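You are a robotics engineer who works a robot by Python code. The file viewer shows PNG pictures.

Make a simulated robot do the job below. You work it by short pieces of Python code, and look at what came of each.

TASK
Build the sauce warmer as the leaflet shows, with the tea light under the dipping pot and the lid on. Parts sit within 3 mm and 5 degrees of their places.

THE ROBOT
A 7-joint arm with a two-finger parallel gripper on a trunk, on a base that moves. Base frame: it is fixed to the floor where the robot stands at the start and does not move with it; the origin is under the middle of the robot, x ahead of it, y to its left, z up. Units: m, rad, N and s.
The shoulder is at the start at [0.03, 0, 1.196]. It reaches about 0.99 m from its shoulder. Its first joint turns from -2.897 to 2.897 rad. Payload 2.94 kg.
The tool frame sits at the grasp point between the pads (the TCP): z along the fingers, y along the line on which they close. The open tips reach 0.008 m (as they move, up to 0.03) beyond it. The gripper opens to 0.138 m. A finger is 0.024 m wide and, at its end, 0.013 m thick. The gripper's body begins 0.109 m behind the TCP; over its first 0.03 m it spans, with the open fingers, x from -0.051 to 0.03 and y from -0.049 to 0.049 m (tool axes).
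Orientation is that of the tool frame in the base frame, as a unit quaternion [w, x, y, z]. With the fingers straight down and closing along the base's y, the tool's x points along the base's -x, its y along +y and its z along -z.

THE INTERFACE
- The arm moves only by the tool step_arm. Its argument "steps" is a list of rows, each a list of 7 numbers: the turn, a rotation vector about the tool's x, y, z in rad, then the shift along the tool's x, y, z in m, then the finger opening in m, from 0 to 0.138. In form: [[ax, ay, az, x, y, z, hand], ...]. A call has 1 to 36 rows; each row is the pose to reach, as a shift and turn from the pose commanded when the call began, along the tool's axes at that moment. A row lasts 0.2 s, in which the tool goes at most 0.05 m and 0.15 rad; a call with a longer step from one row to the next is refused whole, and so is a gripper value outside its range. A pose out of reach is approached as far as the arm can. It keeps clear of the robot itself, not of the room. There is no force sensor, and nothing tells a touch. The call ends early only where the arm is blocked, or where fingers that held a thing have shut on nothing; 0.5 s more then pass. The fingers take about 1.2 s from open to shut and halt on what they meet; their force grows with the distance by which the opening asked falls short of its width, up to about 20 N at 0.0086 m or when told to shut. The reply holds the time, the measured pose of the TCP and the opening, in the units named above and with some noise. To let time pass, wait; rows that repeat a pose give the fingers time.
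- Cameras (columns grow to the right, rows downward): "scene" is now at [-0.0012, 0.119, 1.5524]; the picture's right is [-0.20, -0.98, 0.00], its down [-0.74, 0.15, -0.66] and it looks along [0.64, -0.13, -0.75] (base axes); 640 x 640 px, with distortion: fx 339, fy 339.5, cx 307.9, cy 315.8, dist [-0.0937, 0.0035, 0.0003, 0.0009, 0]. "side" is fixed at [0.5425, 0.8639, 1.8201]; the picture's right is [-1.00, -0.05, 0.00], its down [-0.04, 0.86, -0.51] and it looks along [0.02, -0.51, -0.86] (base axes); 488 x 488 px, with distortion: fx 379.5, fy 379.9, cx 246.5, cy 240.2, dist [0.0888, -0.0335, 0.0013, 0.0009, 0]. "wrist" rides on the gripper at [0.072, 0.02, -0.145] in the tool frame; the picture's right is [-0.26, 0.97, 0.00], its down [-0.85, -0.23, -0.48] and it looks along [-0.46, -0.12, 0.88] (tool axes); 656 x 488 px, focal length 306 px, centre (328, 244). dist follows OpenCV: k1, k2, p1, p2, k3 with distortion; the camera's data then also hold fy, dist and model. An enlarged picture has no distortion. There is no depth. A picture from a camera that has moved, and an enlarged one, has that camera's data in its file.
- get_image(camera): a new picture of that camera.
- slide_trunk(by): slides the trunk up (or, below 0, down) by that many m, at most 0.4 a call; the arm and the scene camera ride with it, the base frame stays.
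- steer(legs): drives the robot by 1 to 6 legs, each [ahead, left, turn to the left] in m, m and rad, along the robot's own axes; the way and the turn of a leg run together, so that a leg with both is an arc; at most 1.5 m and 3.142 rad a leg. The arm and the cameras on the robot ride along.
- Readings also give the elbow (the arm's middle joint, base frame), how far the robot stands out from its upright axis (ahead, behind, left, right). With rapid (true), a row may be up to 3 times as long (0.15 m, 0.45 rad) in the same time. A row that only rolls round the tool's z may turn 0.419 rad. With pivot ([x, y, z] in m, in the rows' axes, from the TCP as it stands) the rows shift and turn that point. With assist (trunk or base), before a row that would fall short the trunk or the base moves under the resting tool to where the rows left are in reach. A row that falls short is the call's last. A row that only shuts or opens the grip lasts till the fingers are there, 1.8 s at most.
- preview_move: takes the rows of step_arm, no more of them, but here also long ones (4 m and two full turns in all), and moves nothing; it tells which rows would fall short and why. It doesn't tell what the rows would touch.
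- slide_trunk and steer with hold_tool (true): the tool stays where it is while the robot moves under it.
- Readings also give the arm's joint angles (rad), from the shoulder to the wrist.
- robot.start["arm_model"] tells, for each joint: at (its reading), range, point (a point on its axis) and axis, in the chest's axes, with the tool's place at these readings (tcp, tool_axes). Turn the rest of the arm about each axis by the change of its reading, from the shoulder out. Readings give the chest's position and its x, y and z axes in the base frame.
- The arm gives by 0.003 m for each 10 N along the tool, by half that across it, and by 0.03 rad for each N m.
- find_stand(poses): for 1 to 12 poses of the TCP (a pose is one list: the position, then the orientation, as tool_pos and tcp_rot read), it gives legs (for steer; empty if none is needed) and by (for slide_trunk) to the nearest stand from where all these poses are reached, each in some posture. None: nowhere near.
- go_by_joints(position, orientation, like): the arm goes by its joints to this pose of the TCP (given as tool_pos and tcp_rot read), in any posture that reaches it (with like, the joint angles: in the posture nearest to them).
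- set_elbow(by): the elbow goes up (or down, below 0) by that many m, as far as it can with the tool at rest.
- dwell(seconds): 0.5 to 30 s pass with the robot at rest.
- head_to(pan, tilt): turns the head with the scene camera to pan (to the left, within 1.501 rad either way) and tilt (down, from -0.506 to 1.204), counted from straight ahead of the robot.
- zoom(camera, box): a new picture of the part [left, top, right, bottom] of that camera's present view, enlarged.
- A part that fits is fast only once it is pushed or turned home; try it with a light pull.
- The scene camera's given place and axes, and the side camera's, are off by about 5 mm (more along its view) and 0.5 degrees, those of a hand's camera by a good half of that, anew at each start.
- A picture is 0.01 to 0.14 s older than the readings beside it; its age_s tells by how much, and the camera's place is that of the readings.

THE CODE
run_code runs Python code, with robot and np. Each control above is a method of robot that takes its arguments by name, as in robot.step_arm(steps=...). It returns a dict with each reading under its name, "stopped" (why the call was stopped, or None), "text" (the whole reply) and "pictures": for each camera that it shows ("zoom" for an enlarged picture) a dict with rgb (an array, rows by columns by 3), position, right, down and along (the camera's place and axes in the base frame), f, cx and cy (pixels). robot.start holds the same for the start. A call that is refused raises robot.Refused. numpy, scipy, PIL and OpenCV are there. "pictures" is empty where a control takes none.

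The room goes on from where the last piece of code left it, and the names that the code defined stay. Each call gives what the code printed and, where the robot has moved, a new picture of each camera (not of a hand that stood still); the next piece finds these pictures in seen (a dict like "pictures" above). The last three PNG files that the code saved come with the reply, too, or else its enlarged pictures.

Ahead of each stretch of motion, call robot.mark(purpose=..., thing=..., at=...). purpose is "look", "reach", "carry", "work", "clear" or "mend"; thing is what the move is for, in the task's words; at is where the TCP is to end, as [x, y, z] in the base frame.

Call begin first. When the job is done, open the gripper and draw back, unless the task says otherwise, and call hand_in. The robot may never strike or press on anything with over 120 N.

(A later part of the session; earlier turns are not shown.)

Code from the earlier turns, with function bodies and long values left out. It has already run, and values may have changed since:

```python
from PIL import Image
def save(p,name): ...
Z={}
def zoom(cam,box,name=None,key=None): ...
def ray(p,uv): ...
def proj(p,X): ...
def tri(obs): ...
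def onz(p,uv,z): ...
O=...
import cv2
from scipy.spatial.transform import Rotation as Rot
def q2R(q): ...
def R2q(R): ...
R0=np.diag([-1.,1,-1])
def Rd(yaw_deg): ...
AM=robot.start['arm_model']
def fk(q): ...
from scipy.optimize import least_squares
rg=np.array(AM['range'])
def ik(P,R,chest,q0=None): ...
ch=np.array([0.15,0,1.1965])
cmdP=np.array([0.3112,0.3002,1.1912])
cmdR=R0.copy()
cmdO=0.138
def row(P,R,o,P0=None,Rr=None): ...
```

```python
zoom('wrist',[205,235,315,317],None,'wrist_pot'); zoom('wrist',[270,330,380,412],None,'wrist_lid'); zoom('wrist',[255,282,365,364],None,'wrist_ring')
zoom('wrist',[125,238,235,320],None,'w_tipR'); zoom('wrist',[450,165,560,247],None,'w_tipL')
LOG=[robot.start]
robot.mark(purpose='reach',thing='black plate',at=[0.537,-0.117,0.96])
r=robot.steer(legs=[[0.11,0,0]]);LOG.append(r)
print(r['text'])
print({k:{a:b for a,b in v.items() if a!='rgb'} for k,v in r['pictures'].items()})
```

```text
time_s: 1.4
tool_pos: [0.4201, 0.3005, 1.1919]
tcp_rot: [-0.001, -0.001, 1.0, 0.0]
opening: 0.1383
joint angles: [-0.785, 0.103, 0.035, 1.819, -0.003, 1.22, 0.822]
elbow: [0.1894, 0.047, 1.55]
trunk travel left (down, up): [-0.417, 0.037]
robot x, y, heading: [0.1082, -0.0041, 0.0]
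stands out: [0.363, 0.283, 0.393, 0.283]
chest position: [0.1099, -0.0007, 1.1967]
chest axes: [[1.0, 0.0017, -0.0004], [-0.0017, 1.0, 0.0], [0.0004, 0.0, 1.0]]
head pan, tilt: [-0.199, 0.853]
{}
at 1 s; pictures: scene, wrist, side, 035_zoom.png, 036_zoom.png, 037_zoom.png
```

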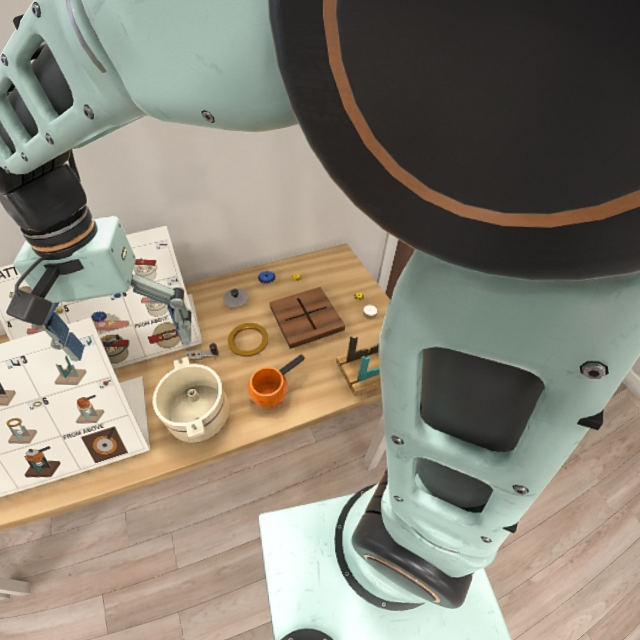

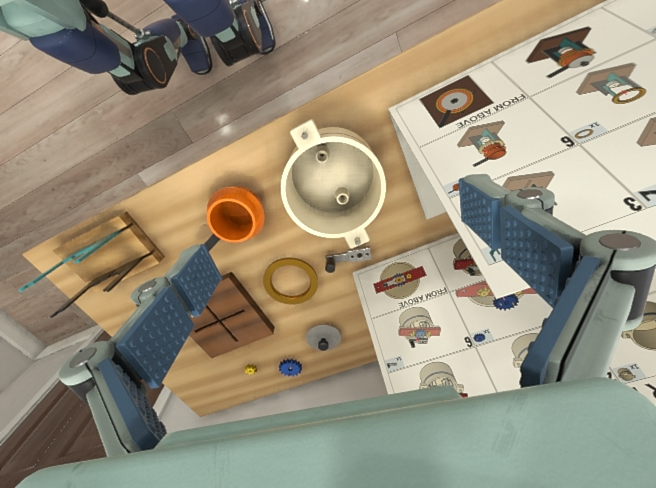

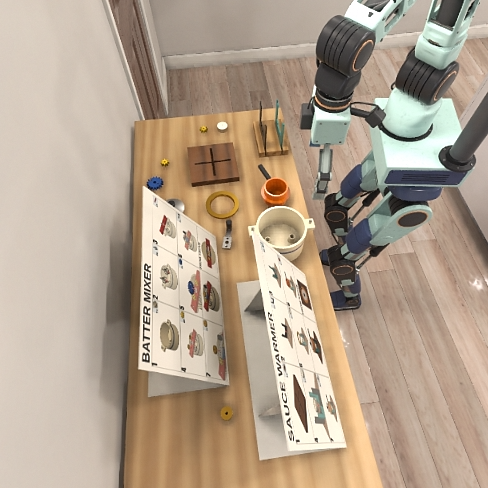

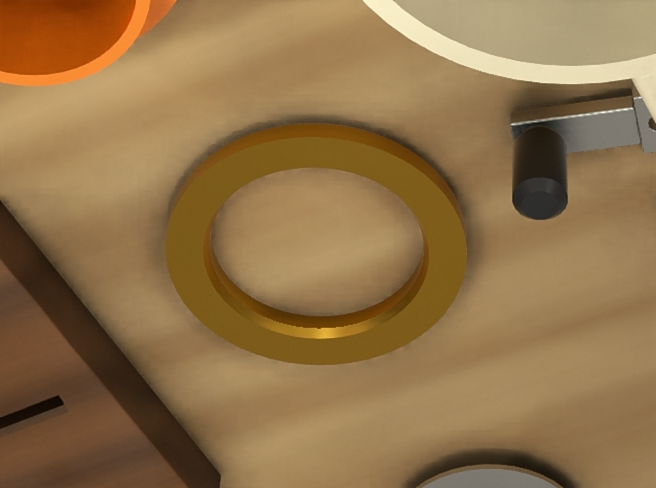

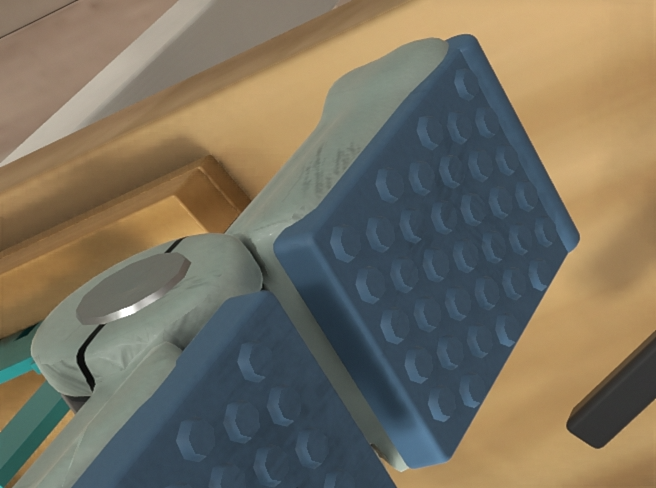

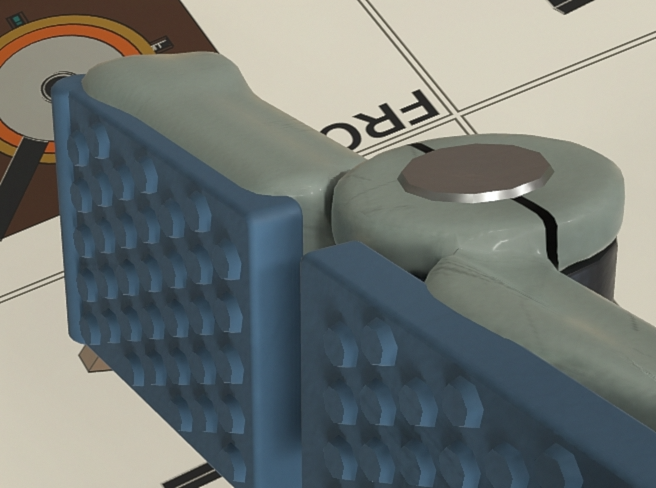

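```python
print({k:{a:b for a,b in v.items() if a!='rgb'} for k,v in seen.items()})
zoom('wrist',[10,205,170,325],'a.png','w1_rack')
zoom('wrist',[185,250,355,377],'b.png','w1_base')
zoom('wrist',[180,175,290,257],None,'w1_pot')
zoom('wrist',[245,295,355,377],None,'w1_lid')
zoom('scene',[265,255,385,375],'c.png','s1_base')
zoom('scene',[220,315,326,421],None,'s1_pot')
zoom('scene',[200,262,306,368],None,'s1_ring')
```

```text
{'scene': {'position': array([0.1085, 0.1191, 1.5524]), 'right': array([-0.1962, -0.9806,  0.0001]), 'down': array([-0.7387,  0.1477, -0.6577]), 'along': array([ 0.6449, -0.1291, -0.7533]), 'f': 339.0, 'cx': 307.9, 'cy': 315.8, 'fy': 339.5, 'dist': array([-0.0937,  0.0035,  0.0003,  0.0009,  0.    ]), 'model': 'radial', 'age_s': 0.04}, 'wrist': {'position': array([0.3496, 0.3196, 1.3359]), 'right': array([ 0.2606,  0.9655, -0.0005]), 'down': array([ 0.8491, -0.229 ,  0.4759]), 'along': array([ 0.4594, -0.1245, -0.8795]), 'f': 305.7, 'cx': 328.0, 'cy': 244.0, 'age_s': 0.033}, 'side': {'position': array([0.5425, 0.8639, 1.8201]), 'right': array([-0.9988, -0.0486,  0.    ]), 'down': array([-0.0418,  0.8576, -0.5126]), 'along': array([ 0.0249, -0.512 , -0.8586]), 'f': 379.5, 'cx': 246.5, 'cy': 240.2, 'fy': 379.9, 'dist': array([ 0.0888, -0.0335,  0.0013,  0.0009,  0.    ]), 'model': 'radial', 'age_s': 0.019}}
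at 1 s; pictures: a.png, b.png, c.png
```

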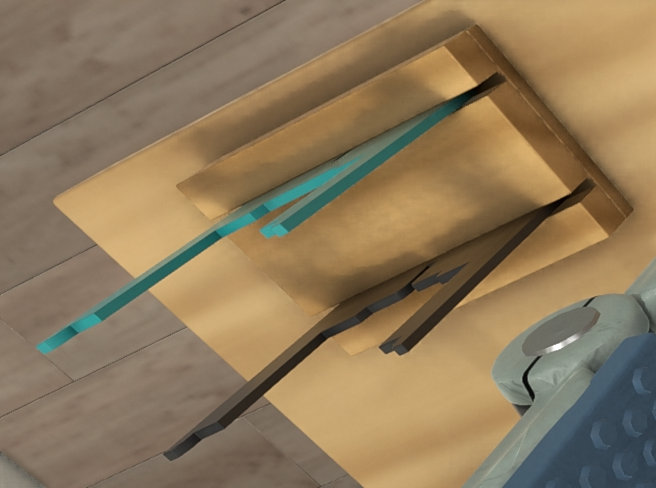

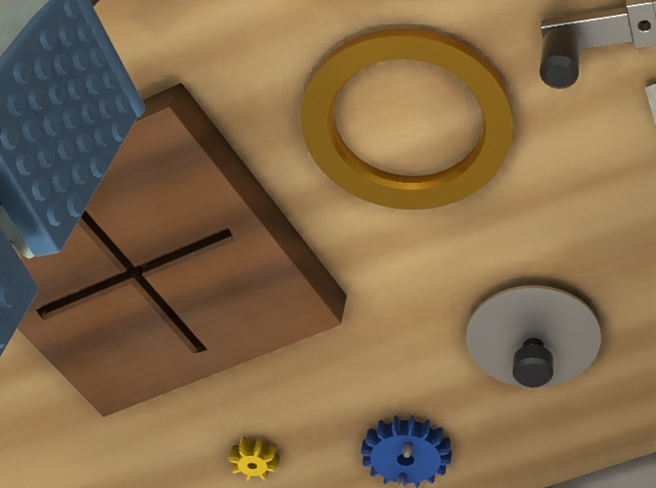

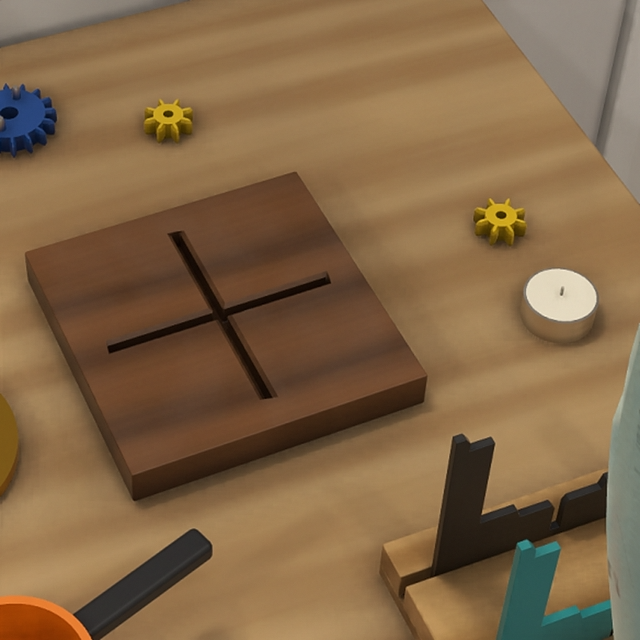

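```python
print(tri([('scene_rack',(226.5,218)),('side_rack',(247.5,241)),('w1_rack',(399,350)),('s1_base',(459,436.5))]))
print(tri([('scene_rack',(482,143)),('side_rack',(216,99)),('w1_rack',(168,457))]))
from scipy.interpolate import PchipInterpolator
from scipy.spatial.transform import Slerp
cmdP=np.array([0.4210,0.3002,1.1912])
def path_rows(pts,R1=None,o1=None,v=0.2,w=0.6,blend=0.04,rot_span=(0,1),o_span=(0,1),nmin=2):
    # rounded polyline from the commanded pose, eased at both ends
    R1=cmdR if R1 is None else R1;o1=cmdO if o1 is None else o1
    P=[cmdP]+[np.array(p,float) for p in pts];D=[P[0]]
    for i in range(1,len(P)-1):
        a,b,c=P[i-1],P[i],P[i+1];la,lc=np.linalg.norm(b-a),np.linalg.norm(c-b)
        s=b+(a-b)/la*min(blend,la*0.5);e=b+(c-b)/lc*min(blend,lc*0.5)
        D+=[(1-t)**2*s+2*t*(1-t)*b+t*t*e for t in np.linspace(0,1,20)]
    D.append(P[-1]);D=np.array(D);S=np.r_[0,np.cumsum(np.linalg.norm(np.diff(D,axis=0),axis=1))];L=S[-1]
    rv=Rot.from_matrix(cmdR.T@R1).as_rotvec()
    for n in range(nmin,37):
        t=np.arange(n)+0.5;k=min(3,n/2);sp=np.minimum(1,np.minimum(t,n-t)/k);u=np.cumsum(sp)/sp.sum()
        ur=np.clip((u-rot_span[0])/(rot_span[1]-rot_span[0]),0,1);uo=np.clip((u-o_span[0])/(o_span[1]-o_span[0]),0,1)
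        if np.diff(np.r_[0,u]).max()*L<=v*0.2 and np.diff(np.r_[0,ur]).max()*np.linalg.norm(rv)<=w*0.2: break
    out=[]
    for a,b,c in zip(u,ur,uo):
        p=np.array([np.interp(a*L,S,D[:,j]) for j in range(3)])
        out.append((p,cmdR@Rot.from_rotvec(rv*b).as_matrix(),cmdO+(o1-cmdO)*c))
    return out
def run(poses,show=True):
    global cmdP,cmdR,cmdO,last
    r=robot.step_arm(steps=[row(*p) for p in poses]);LOG.append(r);last=r
    cmdP,cmdR,cmdO=np.array(poses[-1][0],float),poses[-1][1],poses[-1][2]
    r['cmd']=(cmdP.copy(),cmdR.copy(),cmdO)
    p,Rr,_=fk(r['joint angles'])
    if show: print('rows',len(poses),'stopped',r['stopped'],'| cmd',cmdP,'meas',r['tool_pos'],'fk',p+r['chest position'],'rot err',Rot.from_matrix(q2R(r['tcp_rot'])@cmdR.T).as_rotvec(),'open',r['opening'],'chest',r['chest position'],'q',r['joint angles'])
    if r['stopped']: print(r['text'])
    return r
def go(pts,R1=None,o1=None,**k): return run(path_rows(pts,R1,o1,**k))
r=go([[0.535,-0.116,1.09],[0.535,-0.116,1.02]],Rd(10.5),0.138,blend=0.08)
print(r['text'])
```

```text
(array([ 0.5266, -0.0603,  0.9762]), array([0.0024, 0.002 , 0.0024, 0.0019]))
(array([ 0.5473, -0.1725,  0.9761]), array([0.0024, 0.001 , 0.0032]))
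rows 16 stopped None | cmd [ 0.535 -0.116  1.02 ] meas [0.535, -0.1154, 1.0211] fk [ 0.5349 -0.1173  1.0198] rot err [ 0.0022 -0.0018  0.0029] open 0.1383 chest [0.1102, -0.0006, 1.1966] q [-0.087, 0.36, -0.435, 2.065, 0.22, 0.761, -0.667]
time_s: 5.1
tool_pos: [0.535, -0.1154, 1.0211]
tcp_rot: [0.001, -0.093, 0.996, 0.001]
opening: 0.1383
joint angles: [-0.087, 0.36, -0.435, 2.065, 0.22, 0.761, -0.667]
elbow: [0.2977, -0.001, 1.5187]
joints allow a turn about the tool's z of: [4.363, -3.491]
trunk travel left (down, up): [-0.417, 0.037]
robot x, y, heading: [0.1075, 0.0043, 0.0]
stands out: [0.478, 0.283, 0.283, 0.283]
chest position: [0.1102, -0.0006, 1.1966]
chest axes: [[1.0, 0.0017, 0.0], [-0.0017, 1.0, -0.0001], [0.0, 0.0001, 1.0]]
head pan, tilt: [-0.199, 0.853]
at 5 s; pictures: scene, wrist, side
```

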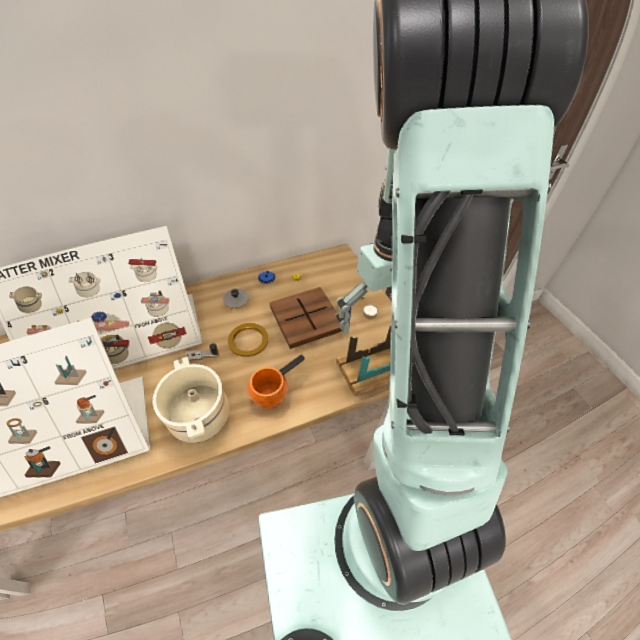

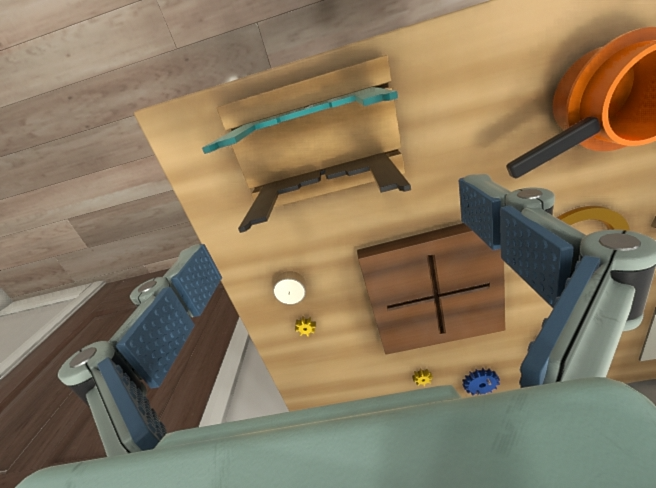

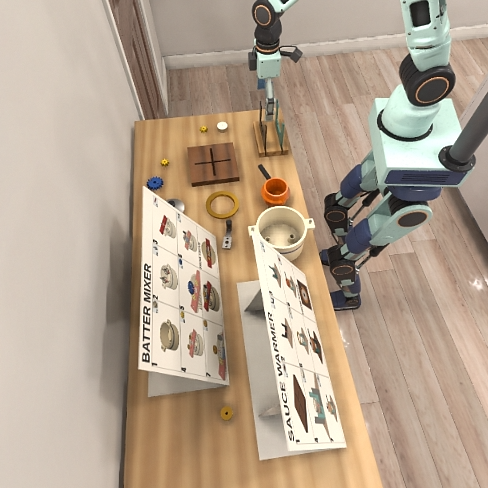

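```python
zoom('wrist',[190,70,430,249],'a.png','w2_rack')
zoom('wrist',[335,215,535,364],'b.png','w2_base')
zoom('wrist',[245,262,355,344],'c.png','w2_tea')
print({a:b for a,b in Z['w2_rack'].items() if a!='rgb'})
```

```text
{'position': array([ 0.4623, -0.1108,  1.1643]), 'right': array([0.0808, 0.9967, 0.0028]), 'down': array([ 0.8757, -0.0724,  0.4774]), 'along': array([ 0.476 , -0.0362, -0.8786]), 'f': 833.4, 'cx': 377.1, 'cy': 474.4, 'age_s': 0.019}
at 5 s; pictures: a.png, b.png, c.png
```

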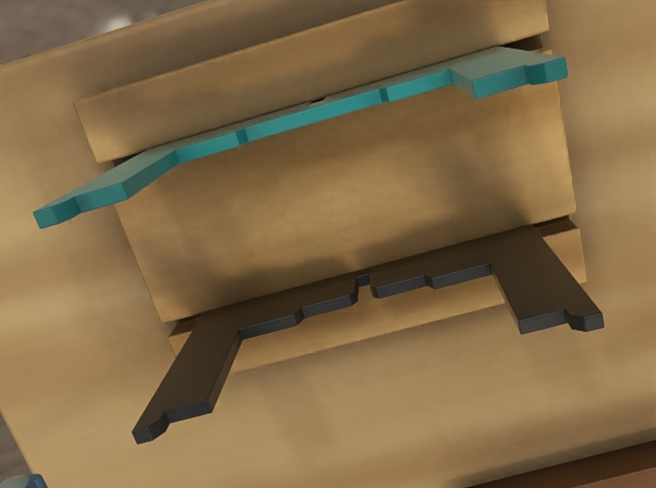

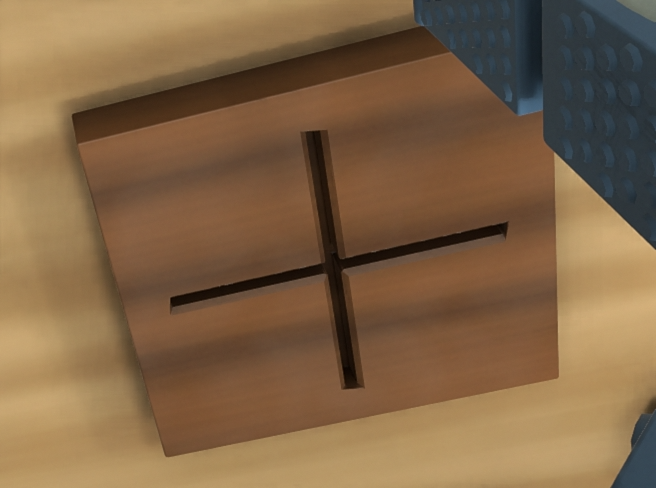

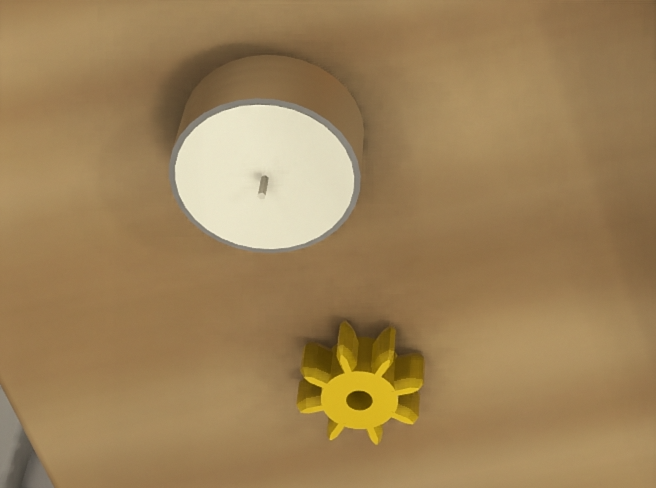

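```python
zoom('wrist',[225,160,335,242],'a.png','w2_bR')
zoom('wrist',[312,130,422,212],'b.png','w2_bL')
zoom('side',[228,75,310,157],'c.png','side2')
zoom('wrist',[192,90,302,172],None,'w2_tR')
zoom('wrist',[300,55,410,137],None,'w2_tL')
zoom('wrist',[456,30,656,179],None,'w2_pot')
zoom('scene',[300,290,406,396],None,'s2_rack')
```

```text
at 5 s; pictures: a.png, b.png, c.png
```

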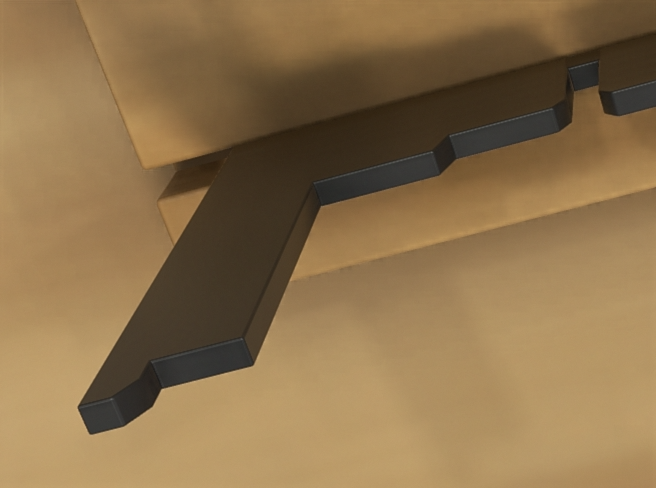

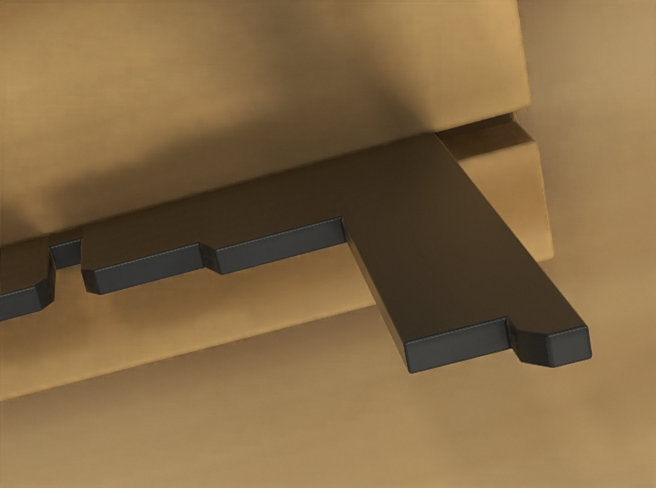

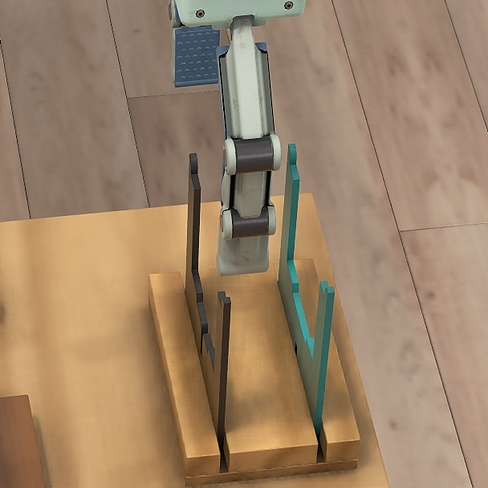

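```python
CAMP=np.array([0.0715,0.0194,-0.145]);CAMR=(R0.T@np.array([[0.2621,0.9651,0],[0.8486,-0.2305,0.4761],[0.4595,-0.1248,-0.8793]]).T)
CAMR=Rot.from_matrix(CAMR).as_matrix()
def camR(p): return Rot.from_matrix(np.array([p['right'],p['down'],p['along']]).T).as_matrix()
PAR={};STOP={};VIEW={};OBS=[]
def par(n,v,s): PAR[n]=[np.atleast_1d(np.array(v,float)),np.atleast_1d(np.array(v,float)),np.ones(np.size(v))*s]
def addstop(s,r,pic):
    Rt=camR(pic)@CAMR.T;Rm=Rot.from_matrix([Rt,Rt,q2R(r['tcp_rot'])]).mean().as_matrix()
    P=(pic['position']-Rt@CAMP+np.array(r['tool_pos']))/2
    STOP[s]=(P,Rm);par('stop%s'%s,np.zeros(6),np.r_[[0.0005]*3,[0.001]*3])
    print('stop',s,P,pic['position']-Rt@CAMP-r['tool_pos'],Rot.from_matrix(Rt@q2R(r['tcp_rot']).T).as_rotvec())
addstop(0,LOG[0],Z['wrist_base']);addstop(1,LOG[1],Z['w1_base']);addstop(2,LOG[2],Z['w2_base'])
par('he',np.zeros(6),np.r_[[0.003]*3,[0.006]*3]);par('scene',np.zeros(6),np.r_[0.005,0.005,0.009,[0.009]*3]);par('side',np.zeros(6),np.r_[0.005,0.005,0.009,[0.009]*3]);par('scene0',np.zeros(6),np.r_[[0.001]*3,[0.001]*3])
for k in Z:
    if k.startswith('wrist') or k.startswith('w_'): VIEW[k]=('w',0)
    elif k[0]=='w': VIEW[k]=('w',int(k[1]))
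    elif k.startswith('side'): VIEW[k]=('side',0)
    elif k.startswith('scene'): VIEW[k]=('scene',0)
    elif k[0]=='s': VIEW[k]=('scene',1)
def rv(v): return cv2.Rodrigues(np.array(v,float))[0]
def tool(V,s):
    d=V['stop%s'%s];return STOP[s][0]+d[:3],rv(d[3:])@STOP[s][1]
SC1=(Z['s1_base']['position'],camR(Z['s1_base']));SC0=(Z['scene_base']['position'],camR(Z['scene_base']));SD=(Z['side_base']['position'],camR(Z['side_base']))
def campose(V,view):
    c,s=view
    if c=='w':
        P,R=tool(V,s);return P+R@(CAMP+V['he'][:3]),R@rv(V['he'][3:])@CAMR
    P,R=SD if c=='side' else (SC0 if s==0 else SC1)
    d=V[c]+(V['scene0'] if view==('scene',0) else 0)
    return P+R@d[:3],R@rv(d[3:])
def cam(k,V=None):
    V=V or cur();P,R=campose(V,VIEW[k]);p=dict(Z[k]);p.update(position=P,right=R[:,0],down=R[:,1],along=R[:,2]);return p
def cur(): return {k:v[0] for k,v in PAR.items()}
def Rz(a): return np.array([[np.cos(a),-np.sin(a),0],[np.sin(a),np.cos(a),0],[0,0,1]])
par('base',[0.695,0.0056,0.878,0.204],[.02,.02,.02,.1]);par('bdim',[0.077,0.02,0.0608,0.0048],0.01)
def B(f): return lambda V: V['base'][:3]+Rz(V['base'][3])@np.array(f(*V['bdim']))
bc=lambda sx,sy,lo=0: B(lambda h,t,l,w:(sx*h,sy*h,-t*lo))
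sx_=lambda e,s: B(lambda h,t,l,w:(e*l,s*w,0))
sy_=lambda e,s: B(lambda h,t,l,w:(s*w,e*l,0))
def ob(k,f,uv,s=1.5): OBS.append((k,f,np.array(uv,float),s))
for f,l in [(bc(-1,1),O['b_near_left']+[('w1_base',(171,104)),('s1_base',(132.5,474))]),(bc(-1,-1),O['b_near_right']+[('w2_base',(79,144)),('s1_base',(426,376.5))]),
 (bc(1,-1),O['b_far_right']+[('w1_base',(105,416)),('w2_base',(166,457)),('s1_base',(297,172))]),(bc(1,1),O['b_far_left']+[('w1_base',(341,323)),('w2_base',(559,378)),('s1_base',(25.5,253))]),
 (bc(-1,1,1),O['b_nl_bottom']+[('w1_base',(182,83)),('s1_base',(135.5,499))]),(bc(-1,-1,1),[('w2_base',(72,114)),('wrist_base',(98.5,202)),('scene_base',(506,370))]),(bc(1,1,1),[('wrist_base',(499,292)),('w1_base',(347,295)),('side_base',(103.5,436))]),
 (sx_(-1,-1),[('w2_base',(301,131.5))]),(sx_(-1,1),[('w2_base',(328,130))]),(sx_(1,-1),[('w2_base',(341,389))]),(sx_(1,1),[('w2_base',(364,387))])][:7]:
    for k,uv in l: ob(k,f,uv)
def pt(n,X): par(n,X,0.05);return lambda V:V[n]
f=pt('gear1',[0.7435,-0.1569,0.8685])
for k,uv in O['gear1']+[('w2_tea',(359,400)),('s1_base',(500.5,214.5))]: ob(k,f,uv,1)
f=pt('gear2',[0.8478,0.0055,0.8766])
for k,uv in O['gear2']+[('w1_base',(252.5,466)),('s1_base',(168,113.5))]: ob(k,f,uv,1)
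f=pt('tea',[0.6787,-0.1689,0.8703])
for k,uv in O['tea']+[('w2_tea',(264.5,178)),('s1_base',(561.5,295))]: ob(k,f,uv)
# plates: half width, tab inner, tab height, post inner, bar depth, recess half width, recess depth, half thickness, height
par('pdim',[0.06,0.052,0.007,0.04,0.07,0.02,0.004,0.0025,0.11],0.02)
def ploc(V,name,su,sn):
    W,Ri,ht,Pi,hc,Rr,hr,t,Hh=V['pdim']
    u,w={'top':(W,0),'tab':(Ri,-ht),'post':(Pi,-ht),'bar':(Pi,-hc),'rec':(Rr,-hc),'recb':(Rr,-hc-hr),'bot':(W,-Hh),'tabc':(W-0.002,0)}[name]
    return np.array([sn*t,su*u,w])
def pose6(d): return d[:3],Rz(d[5])@rv([d[3],d[4],0])
def PL(n,name,su,sn):
    def f(V):
        P,R=pose6(V[n]);return P+R@ploc(V,name,su,sn)
    return f
par('blk',[0.537,-0.116,0.976,0,0,0.18],[.02,.02,.02,0.001,0.05,0.1]);par('teal',[0.482,-0.127,0.976,0,0,0.18],[.02,.02,.02,0.001,0.05,0.1])
def plobs(k,n,su,d,s=1.5,F=None):
    for name,(a,b) in d.items():
        if a: ob(k,(F or PL)(n,name,su,-1),a,s)
        if b: ob(k,(F or PL)(n,name,su,1),b,s)
plobs('w2_bR','blk',-1,dict(top=((78,406.5),(90,434.5)),post=((243,337),(254,365)),bar=((313,183),(322,206)),rec=((432,151),(440,175)),tab=((150,361),(162,388))))
plobs('w2_bL','blk',1,dict(top=((588,325),(592.5,357.5)),post=((405,342),(410,373)),bar=((341,217),(346,242)),rec=((216,249),(221,274)),tab=((506,316),(511,347))))
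plobs('w2_rack','teal',-1,dict(top=((33,213),(39,228)),post=((121,184),(127,199)),bar=((175,150),(179,162))))
plobs('w2_rack','teal',1,dict(top=((566,57),(568,76)),post=((472,80),(475,98)),bar=((450,68),(452,83))))
for k,uv in O['blk_L']+[('w1_rack',(399,350)),('s1_base',(459,436.5))]: ob(k,PL('blk','tabc',1,0),uv,2)
for k,uv in O['blk_R']+[('w1_rack',(168,457))]: ob(k,PL('blk','tabc',-1,0),uv,2)
for k,uv in O['teal_L']+[('s1_base',(523,543))]: ob(k,PL('teal','tabc',1,0),uv,2)
for k,uv in [('side_rack',(317,89)),('w1_rack',(42,350))]: ob(k,PL('teal','tabc',-1,0),uv,2)
plobs('scene_rack','teal',1,dict(post=((329,327),None),bar=((316,418),None),rec=((357,406),None)),2)
plobs('scene_rack','teal',-1,dict(rec=((448,376),None)),2)
plobs('scene_rack','blk',1,dict(post=((266,227),None),bar=((255,320),None)),2)
plobs('scene_rack','blk',-1,dict(post=((444,172),None),bar=((426,267),None)),2)
# finger features, mirrored about the tool's axes
def FT(n,sx,sy,s=0):
    def f(V):
        P,R=tool(V,s);return P+R@(V[n]*[sx,sy,1])
    return f
par('disc1',[0.013,0.08,-0.025],0.02);par('disc2',[0.015,0.08,-0.06],0.02)
par('padA',[0.012,0.0692,0.008],[0.002,0.0005,0.001]);par('padB',[0.012,0.0692,-0.02],[0.002,0.0005,0.02]);par('padC',[0.012,0.0692,-0.03],[0.002,0.0005,0.02]);par('padD',[0.012,0.0692,-0.06],[0.002,0.0005,0.02])
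ob('w_tipR',FT('disc1',1,-1),(131,285));ob('w_tipL',FT('disc1',1,1),(475,169));ob('w_padR',FT('disc2',1,-1),(68.5,378));ob('w_padL',FT('disc2',1,1),(565,241))
for k,n,sx,sy,uv in [('w_tipR','padA',1,-1,(472,34)),('w_tipR','padA',-1,-1,(581,243)),('w_tipR','padB',1,-1,(313,240)),('w_tipR','padB',-1,-1,(449,462)),('w_tipL','padA',1,1,(52,82)),('w_tipL','padA',-1,1,(69,338)),('w_tipL','padB',1,1,(246,212)),('w_padL','padB',-1,1,(187,267)),
 ('w_padL','padC',1,1,(211,143)),('w_padL','padC',-1,1,(213,292)),('w_padL','padD',1,1,(390,268)),('w_padR','padC',1,-1,(328,169)),('w_padR','padC',-1,-1,(401,284)),('w_padR','padD',1,-1,(198,336)),('w_padR','padD',-1,-1,(291,470))]: ob(k,FT(n,sx,sy),uv,3)
def solve(free=None,verbose=True):
    names=list(PAR) if free is None else free;idx=np.cumsum([0]+[len(PAR[n][0]) for n in names]);V0=cur()
    def un(x):
        V=dict(V0);V.update({n:x[idx[i]:idx[i+1]] for i,n in enumerate(names)});return V
    keys=set(o[0] for o in OBS)
    def res(x):
        V=un(x);C={k:cam(k,V) for k in keys}
        return np.concatenate([(proj(C[k],f(V))-uv)/s for k,f,uv,s in OBS]+[(V[n]-PAR[n][1])/PAR[n][2] for n in names])
    s=least_squares(res,np.concatenate([PAR[n][0] for n in names]),x_scale=1e-3,loss='soft_l1',f_scale=2,max_nfev=30)
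    V=un(s.x);sd=np.sqrt(np.diag(np.linalg.inv(s.jac.T@s.jac)));global SDV;SDV={n:sd[idx[i]:idx[i+1]] for i,n in enumerate(names)}
    for n in names: PAR[n][0]=V[n].copy()
    e=s.fun[:2*len(OBS)].reshape(-1,2);print('rms',np.sqrt((e**2).mean()))
    for o,x in zip(OBS,e):
        if np.linalg.norm(x)>2.5: print('  out',o[0],o[2],x*o[3])
def show(*ns):
    for n in ns: print(n,PAR[n][0],'+-',SDV.get(n))
solve();show(*PAR)
```

```text
stop 0 [0.3106 0.2997 1.1918] [ 0.0013 -0.0013  0.0008] [-0.    -0.002  0.   ]
stop 1 [0.4206 0.3004 1.1914] [ 0.001  -0.0003 -0.001 ] [-0.0004 -0.0016 -0.0005]
stop 2 [ 0.5357 -0.1159  1.0203] [ 0.0014 -0.001  -0.0017] [ 0.0005  0.0002 -0.0019]
rms 0.48925710671774586
  out side_rack [247.5 241. ] [2.0684 4.7278]
stop0 [ 0.0002  0.0001  0.0002 -0.0002 -0.0007  0.0004] +- [0.0005 0.0005 0.0005 0.0009 0.0009 0.0008]
stop1 [ 0.0001 -0.0001  0.0001 -0.0001 -0.0003 -0.0002] +- [0.0004 0.0005 0.0005 0.0009 0.0009 0.0009]
stop2 [-0.0003  0.     -0.0004 -0.0001  0.0008  0.0004] +- [0.0005 0.0005 0.0005 0.0009 0.001  0.001 ]
he [-0.0016 -0.002   0.0055 -0.0027  0.0042  0.001 ] +- [0.0004 0.0002 0.0012 0.0011 0.0021 0.0009]
scene [ 0.0008 -0.0032  0.0009 -0.0043  0.0035  0.0005] +- [0.0019 0.002  0.0022 0.0025 0.0022 0.0022]
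side [-0.0001  0.0016 -0.0021 -0.0002 -0.004   0.0066] +- [0.0038 0.0036 0.0037 0.003  0.003  0.0024]
scene0 [ 0.     -0.0002  0.0003  0.     -0.      0.    ] +- [0.0007 0.0007 0.0009 0.0007 0.0007 0.0009]
base [0.7008 0.0005 0.8686 0.2007] +- [0.0009 0.0006 0.0016 0.0019]
bdim [0.0776 0.0205 0.0608 0.0048] +- [0.0002 0.0004 0.01   0.01  ]
gear1 [ 0.7486 -0.1639  0.8582] +- [0.0011 0.0008 0.0018]
gear2 [ 0.8619 -0.0015  0.8594] +- [0.002  0.001  0.0022]
tea [ 0.6824 -0.175   0.8638] +- [0.0012 0.0008 0.0019]
pdim [0.0595 0.0526 0.0092 0.0409 0.0677 0.0226 0.004  0.0018 0.11  ] +- [0.0002 0.0002 0.0003 0.0002 0.0006 0.0001 0.02   0.     0.02  ]
blk [ 0.5391 -0.1214  0.9689 -0.0002 -0.0049  0.1806] +- [0.0007 0.0005 0.0014 0.0009 0.0038 0.0016]
teal [ 0.4844 -0.1314  0.9688 -0.0002  0.0021  0.1814] +- [0.0006 0.0005 0.0014 0.001  0.0042 0.0023]
disc1 [ 0.0131  0.0817 -0.028 ] +- [0.0004 0.0006 0.0012]
disc2 [ 0.013   0.0825 -0.0675] +- [0.0005 0.0007 0.0012]
padA [0.0119 0.0682 0.0076] +- [0.0002 0.0004 0.001 ]
padB [ 0.0116  0.0693 -0.0241] +- [0.0002 0.0003 0.0011]
padC [ 0.0115  0.0695 -0.0311] +- [0.0002 0.0004 0.0011]
padD [ 0.0114  0.07   -0.0638] +- [0.0003 0.0004 0.0011]
at 5 s; pictures: none, as the robot has not moved
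```

```python
V=cur();Pt,Rt=tool(V,2);print(Pt-cmdP,Rot.from_matrix(Rt@cmdR.T).as_rotvec())
b=V['blk'];g=np.array([b[0]-0.0003,b[1],0.954])
robot.mark(purpose='reach',thing='black plate',at=g.tolist())
r=go([[g[0],g[1],0.99],g],Rd(np.degrees(b[5]-0.002)),0.138,v=0.08,blend=0.015)
def snap(s,r=None):
    p=zoom('wrist',[0,0,656,488],None,'w%s_all'%s);VIEW['w%s_all'%s]=('w',s);addstop(s,r or last,p);return p
def wz(s,box,tag,name=None):
    k='w%s_%s'%(s,tag);zoom('wrist',box,name,k);VIEW[k]=('w',s);return k
snap(3)
wz(3,[170,200,300,297],'R','a.png');wz(3,[380,150,510,247],'L','b.png')
```

```text
[ 0.0004  0.0001 -0.0001] [ 0.0024 -0.0009  0.002 ]
rows 8 stopped None | cmd [ 0.5388 -0.1214  0.954 ] meas [0.5394, -0.1206, 0.9536] fk [ 0.539  -0.122   0.9544] rot err [ 0.0022 -0.0018  0.0076] open 0.1383 chest [0.1102, -0.0007, 1.1967] q [-0.01, 0.506, -0.361, 2.082, 0.311, 0.604, -0.75]
stop 3 [ 0.5394 -0.1214  0.9544] [-0.     -0.0016  0.0015] [ 0.0004  0.0028 -0.0029]
at 7 s; pictures: scene, wrist, side, a.png, b.png
```

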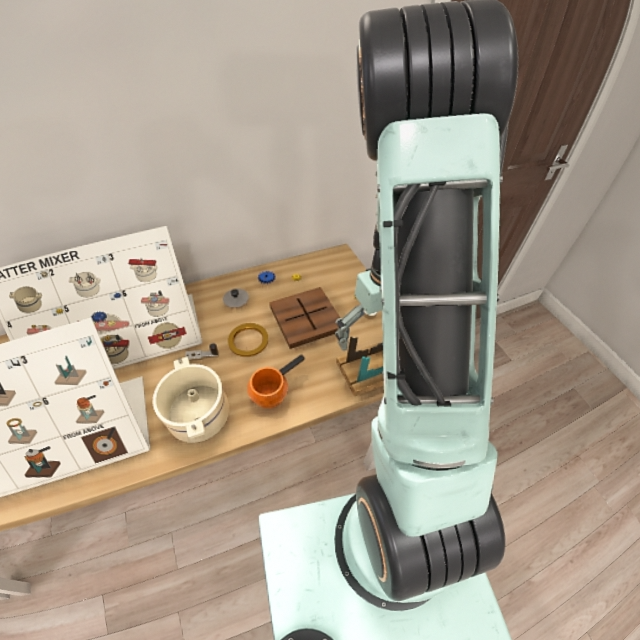

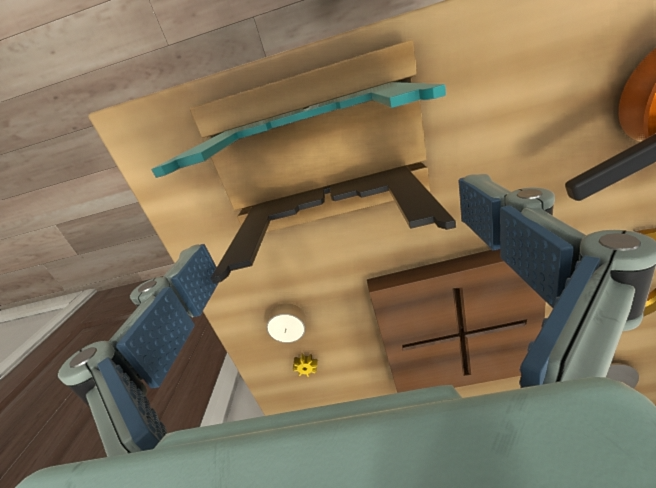

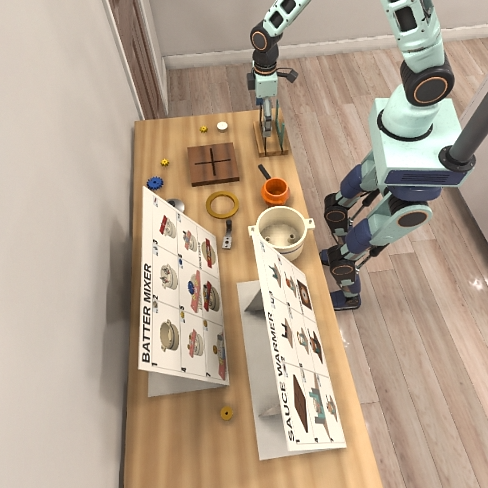

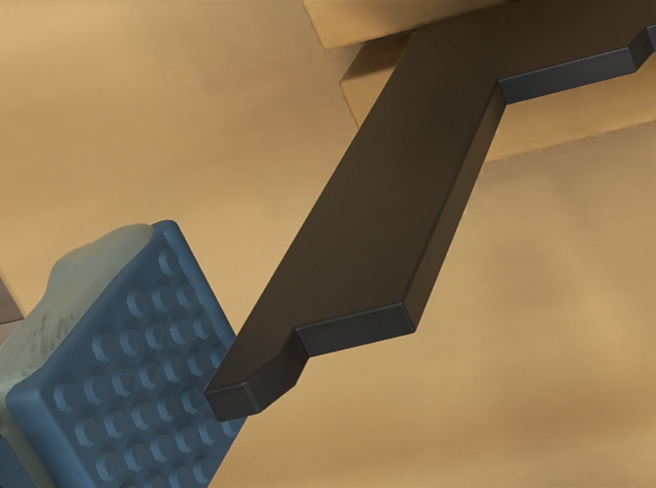

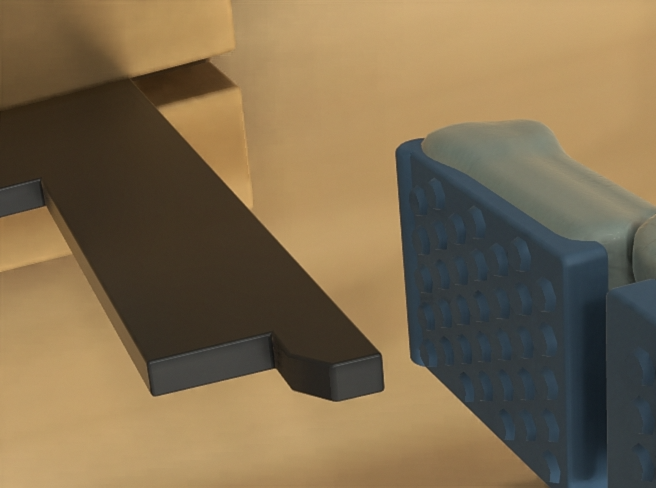

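```python
plobs('w3_R','blk',-1,dict(top=((203.5,392),(217,421)),post=((403,301),(415,332)),bar=((497,80),(506,104)),tab=((294,327),(308,357))))
plobs('w3_L','blk',1,dict(top=((382,353),(385,389)),post=((147,361),(153,396)),bar=((41,179),(46,206)),tab=((272,333),(276,368))))
wz(3,[350,240,560,397],'base');wz(3,[245,297,355,379],'tea','b.png');wz(3,[140,70,460,309],'teal')
from scipy.ndimage import map_coordinates, gaussian_filter
EOBS=[]
def find_edge(img,a,b,k=6,n=30):
    d=b-a;L=np.linalg.norm(d);d=d/L;nr=np.array([-d[1],d[0]]);ts=np.linspace(0,1,n);ss=np.arange(-k-1,k+1.01,0.25);pts=[];H_,W_=img.shape[:2]
    for t in ts:
        c=a+t*(b-a)
        if not(k+3<c[0]<W_-k-3 and k+3<c[1]<H_-k-3): continue
        G=c[None,None]+ss[:,None,None]*nr+np.arange(-2,3)[None,:,None]*d
        pr=np.stack([map_coordinates(img[...,j],[G[...,1]-0.5,G[...,0]-0.5],order=1).mean(1) for j in range(3)],-1)
        gr=np.linalg.norm(pr[4:]-pr[:-4],axis=1);i=gr.argmax()
        if 2<=i<len(gr)-2 and gr[i]>2.0:
            w=gr[max(0,i-4):i+5]-gr[i]*0.6;w[w<0]=0;pts.append((t,(ss[2:-2][max(0,i-4):i+5]*w).sum()/w.sum()))
    if len(pts)<5: return None
    pts=np.array(pts);best=None
    for i in range(len(pts)):
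        for j in range(i+2,len(pts)):
            m=(pts[j,1]-pts[i,1])/(pts[j,0]-pts[i,0]);inl=np.abs(pts[i,1]+m*(pts[:,0]-pts[i,0])-pts[:,1])<0.6
            if best is None or inl.sum()>best.sum(): best=inl
    if best.sum()<max(5,0.4*len(pts)): return None
    co=np.polyfit(pts[best,0],pts[best,1],1);t0,t1=pts[best,0].min(),pts[best,0].max()
    return np.array([a+t*(b-a)+np.polyval(co,t)*nr for t in (t0,t1)])
def edges(k,segs,srch=6,s=0.7,tag=None,m=0.08):
    global EOBS
    EOBS=[e for e in EOBS if not(e[0]==k and e[5]==tag)]
    V=cur();C=cam(k);img=gaussian_filter(Z[k]['rgb'].astype(float),(0.7,0.7,0));c=0
    for sg in segs:
        a,b=proj(C,sg[0](V)),proj(C,sg[1](V));t0,t1=sg[2] if len(sg)>2 else (m,1-m)
        e=find_edge(img,a+t0*(b-a),a+t1*(b-a),srch)
        if e is not None: EOBS.append((k,sg[0],sg[1],e,s,tag));c+=1
    return c
def solve(free=None,only=None):
    global SDV
    names=list(PAR) if free is None else free;idx=np.cumsum([0]+[len(PAR[n][0]) for n in names]);V0=cur()
    def un(x):
        V=dict(V0);V.update({n:x[idx[i]:idx[i+1]] for i,n in enumerate(names)});return V
    O1=[o for o in OBS if only is None or o[0] in only];O2=[o for o in EOBS if only is None or o[0] in only]
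    keys=set(o[0] for o in O1+O2)
    def er(C,V,f0,f1,e):
        a,b=proj(C,f0(V)),proj(C,f1(V));d=(b-a)/np.hypot(*(b-a));return (e-a)@np.array([-d[1],d[0]])
    def res(x):
        V=un(x);C={k:cam(k,V) for k in keys}
        return np.concatenate([(proj(C[k],f(V))-uv)/s for k,f,uv,s in O1]+[er(C[k],V,f0,f1,e)/s for k,f0,f1,e,s,_ in O2]+[(V[n]-PAR[n][1])/PAR[n][2] for n in names])
    s=least_squares(res,np.concatenate([PAR[n][0] for n in names]),x_scale=1e-3,loss='soft_l1',f_scale=1.5,max_nfev=15,ftol=1e-5)
    V=un(s.x);sd=np.sqrt(np.diag(np.linalg.inv(s.jac.T@s.jac)));SDV.update({n:sd[idx[i]:idx[i+1]] for i,n in enumerate(names)})
    for n in names: PAR[n][0]=V[n].copy()
    e=s.fun[:2*len(O1+O2)].reshape(-1,2);print('rms',np.sqrt((e**2).mean()).round(2),len(O1),len(O2))
    for o,x in zip(O1+O2,e):
        if np.linalg.norm(x)>3.5: print('  out',o[0],(o[2] if len(o)==4 else o[3].ravel()).round(0),x.round(1))
def overlay(k,name,segs=(),pts=(),sc=1.5,obs=True):
    V=cur();C=cam(k);im=cv2.resize(Z[k]['rgb'],None,fx=sc,fy=sc,interpolation=cv2.INTER_CUBIC)
    I=lambda p: tuple(int(round((x*sc-0.5)*16)) for x in p)
    for sg in segs: cv2.line(im,I(proj(C,sg[0](V))),I(proj(C,sg[1](V))),(0,255,0),1,cv2.LINE_AA,4)
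    for X in pts: cv2.circle(im,I(proj(C,X)),16,(255,0,255),-1,cv2.LINE_AA,4)
    if obs:
        for e in EOBS:
            if e[0]==k:
                for q in e[3]: cv2.circle(im,I(q),40,(255,0,0),1,cv2.LINE_AA,4)
    Image.fromarray(im).save(name)
BTOP=[(bc(-1,-1),bc(1,-1)),(bc(1,-1),bc(1,1)),(bc(1,1),bc(-1,1)),(bc(-1,1),bc(-1,-1))]
for f,uv in [(sx_(-1,-1),(301,131.5)),(sx_(-1,1),(328,130)),(sx_(1,-1),(341,389)),(sx_(1,1),(364,387)),(sy_(-1,-1),(170,297)),(sy_(-1,1),(171,314)),(sy_(1,-1),(508,221)),(sy_(1,1),(506,239))]: ob('w2_base',f,uv,2)
solve()
SL=[(sx_(-1,s),sx_(1,s)) for s in (-1,1)]+[(sy_(-1,s),sy_(1,s)) for s in (-1,1)]+[(sx_(e,-1),sx_(e,1)) for e in (-1,1)]+[(sy_(e,-1),sy_(e,1)) for e in (-1,1)]
for k in ['wrist_base','w1_base','w2_base','w3_base','scene_base','s1_base','side_base']: print(k,edges(k,BTOP,4,tag='base'))
solve();show('he','stop2','stop3','base','bdim','pdim','blk','teal')
overlay('w3_base','a.png',BTOP+SL)
V=cur();Pt,Rt=tool(V,3);P,R=pose6(V['blk']);print('plate top in tool',Rt.T@(P-Pt),Rot.from_matrix(R@(Rt@R0).T).as_rotvec())
```

```text
rms 0.51 141 0
wrist_base 4
w1_base 4
w2_base 4
w3_base 4
scene_base 4
s1_base 4
side_base 4
rms 0.59 141 28
  out w1_base [150. 115.  26. 175.] [ 0.7 -3.9]
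he [-0.0019 -0.0019  0.0053 -0.0022  0.0064  0.001 ] +- [0.0004 0.0002 0.0012 0.0009 0.0013 0.0008]
stop2 [-0.0002 -0.0007 -0.0002 -0.0001  0.0011  0.0004] +- [0.0004 0.0005 0.0004 0.0008 0.0009 0.0008]
stop3 [-0.0003  0.0007 -0.0002 -0.0005  0.0005  0.0006] +- [0.0004 0.0006 0.0004 0.0008 0.0008 0.0008]
base [ 0.701  -0.0002  0.8681  0.2014] +- [0.0007 0.0005 0.0014 0.0012]
bdim [0.0777 0.0208 0.0608 0.0042] +- [0.0001 0.0004 0.0004 0.0003]
pdim [0.0597 0.0528 0.009  0.041  0.0672 0.0226 0.004  0.0019 0.11  ] +- [0.0002 0.0002 0.0002 0.0001 0.0005 0.0001 0.02   0.     0.02  ]
blk [ 0.5392 -0.1222  0.9683 -0.0001  0.0002  0.1801] +- [0.0006 0.0006 0.0014 0.0009 0.0027 0.0012]
teal [ 0.4844 -0.1323  0.9684 -0.0001  0.0053  0.1811] +- [0.0005 0.0006 0.0014 0.001  0.0038 0.0022]
plate top in tool [ 0.0001 -0.0015 -0.0142] [-0.0021 -0.0004 -0.0048]
at 7 s; pictures: b.png, a.png
```

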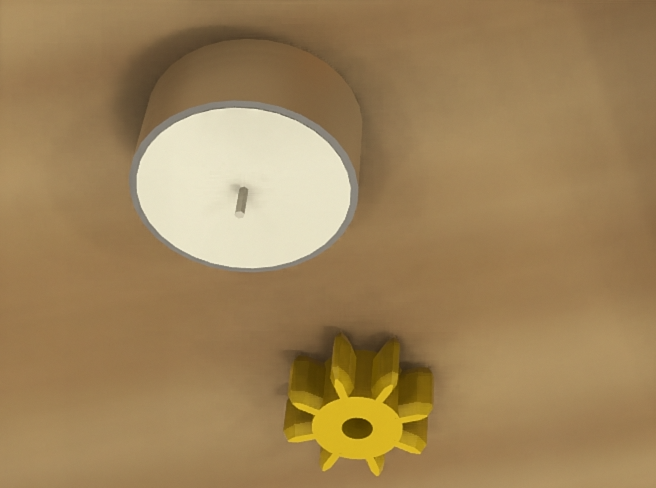

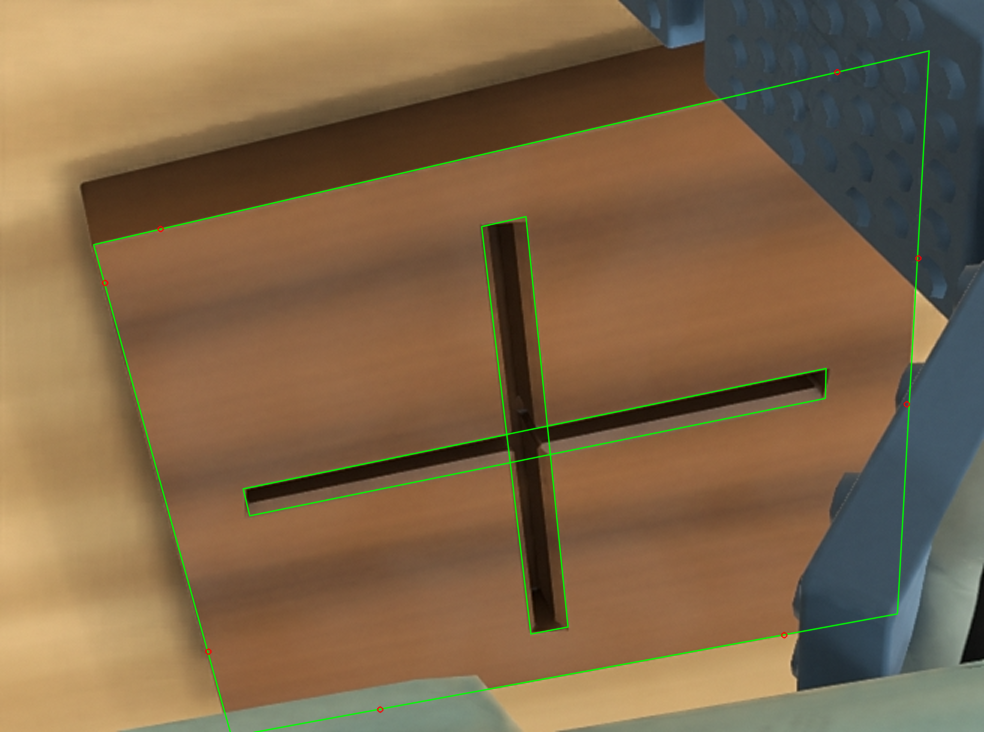

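```python
r=run([(cmdP,cmdR,0.105)])
assert 0.112<r['opening']<0.123
b=PAR['base'][0]
robot.mark(purpose='carry',thing='black plate',at=[float(b[0]),float(b[1]),0.954])
r=go([cmdP+[0,0,0.062],[b[0],b[1]-0.0004,1.016],[b[0],b[1]-0.0004,0.982]],Rd(np.degrees(b[3]-0.001)),v=0.13,blend=0.03,rot_span=(0.25,0.8))
snap(4)
```

```text
rows 1 stopped None | cmd [ 0.5388 -0.1214  0.954 ] meas [0.5396, -0.1206, 0.9539] fk [ 0.5391 -0.122   0.9546] rot err [ 0.0002 -0.002  -0.0023] open 0.1201 chest [0.1101, -0.0006, 1.1967] q [-0.014, 0.506, -0.365, 2.082, 0.312, 0.604, -0.742]
rows 14 stopped None | cmd [ 0.701  -0.0006  0.982 ] meas [0.7024, -0.0007, 0.9822] fk [ 0.7018 -0.0017  0.9815] rot err [ 0.0022 -0.0018 -0.0001] open 0.1201 chest [0.1103, -0.0007, 1.1967] q [-0.227, 0.754, -0.342, 1.51, 0.295, 0.927, -0.405]
stop 4 [ 0.7026 -0.0007  0.9827] [0.0004 0.     0.001 ] [-0.0008 -0.001   0.0025]
at 11 s; pictures: scene, wrist, side, 069_zoom.png
```

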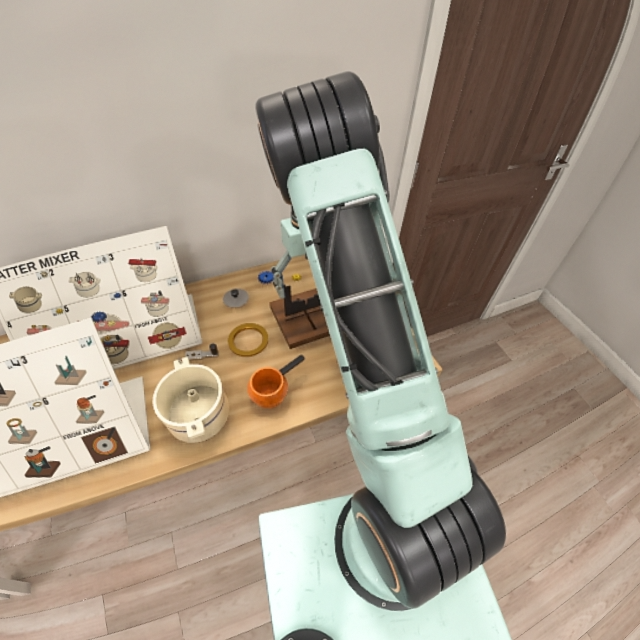

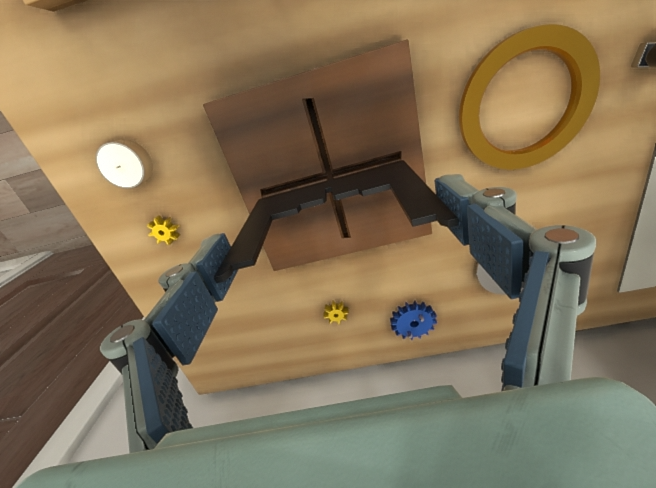

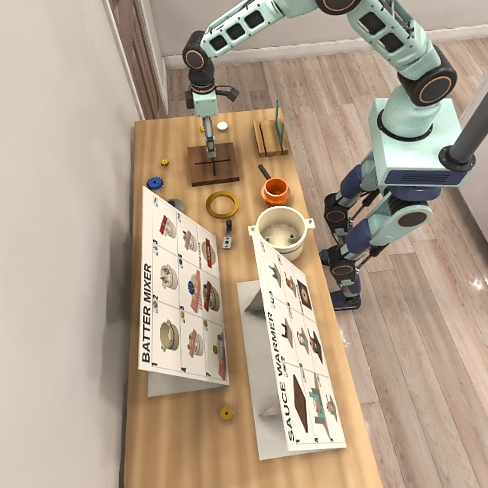

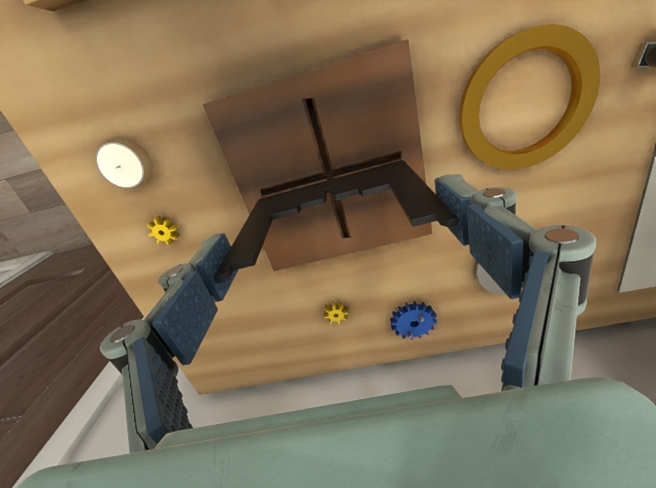

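```python
def bright(k,name,g=0.6): Image.fromarray((255*(Z[k]['rgb']/255.)**g).astype(np.uint8)).save(name)
wz(4,[190,175,340,287],'R');wz(4,[325,135,475,247],'L');bright('w4_R','a.png');bright('w4_L','b.png')
wz(4,[150,25,490,278],'base');wz(4,[430,15,650,179],'ring');wz(4,[70,130,230,249],'tea');wz(4,[310,270,450,374],'gear')
zoom('side',[175,115,255,195],'c.png','side4');VIEW['side4']=('side',0)
zoom('scene',[250,255,356,361],None,'s4_base');VIEW['s4_base']=('scene',1)
```

```text
at 11 s; pictures: a.png, b.png, c.png
```

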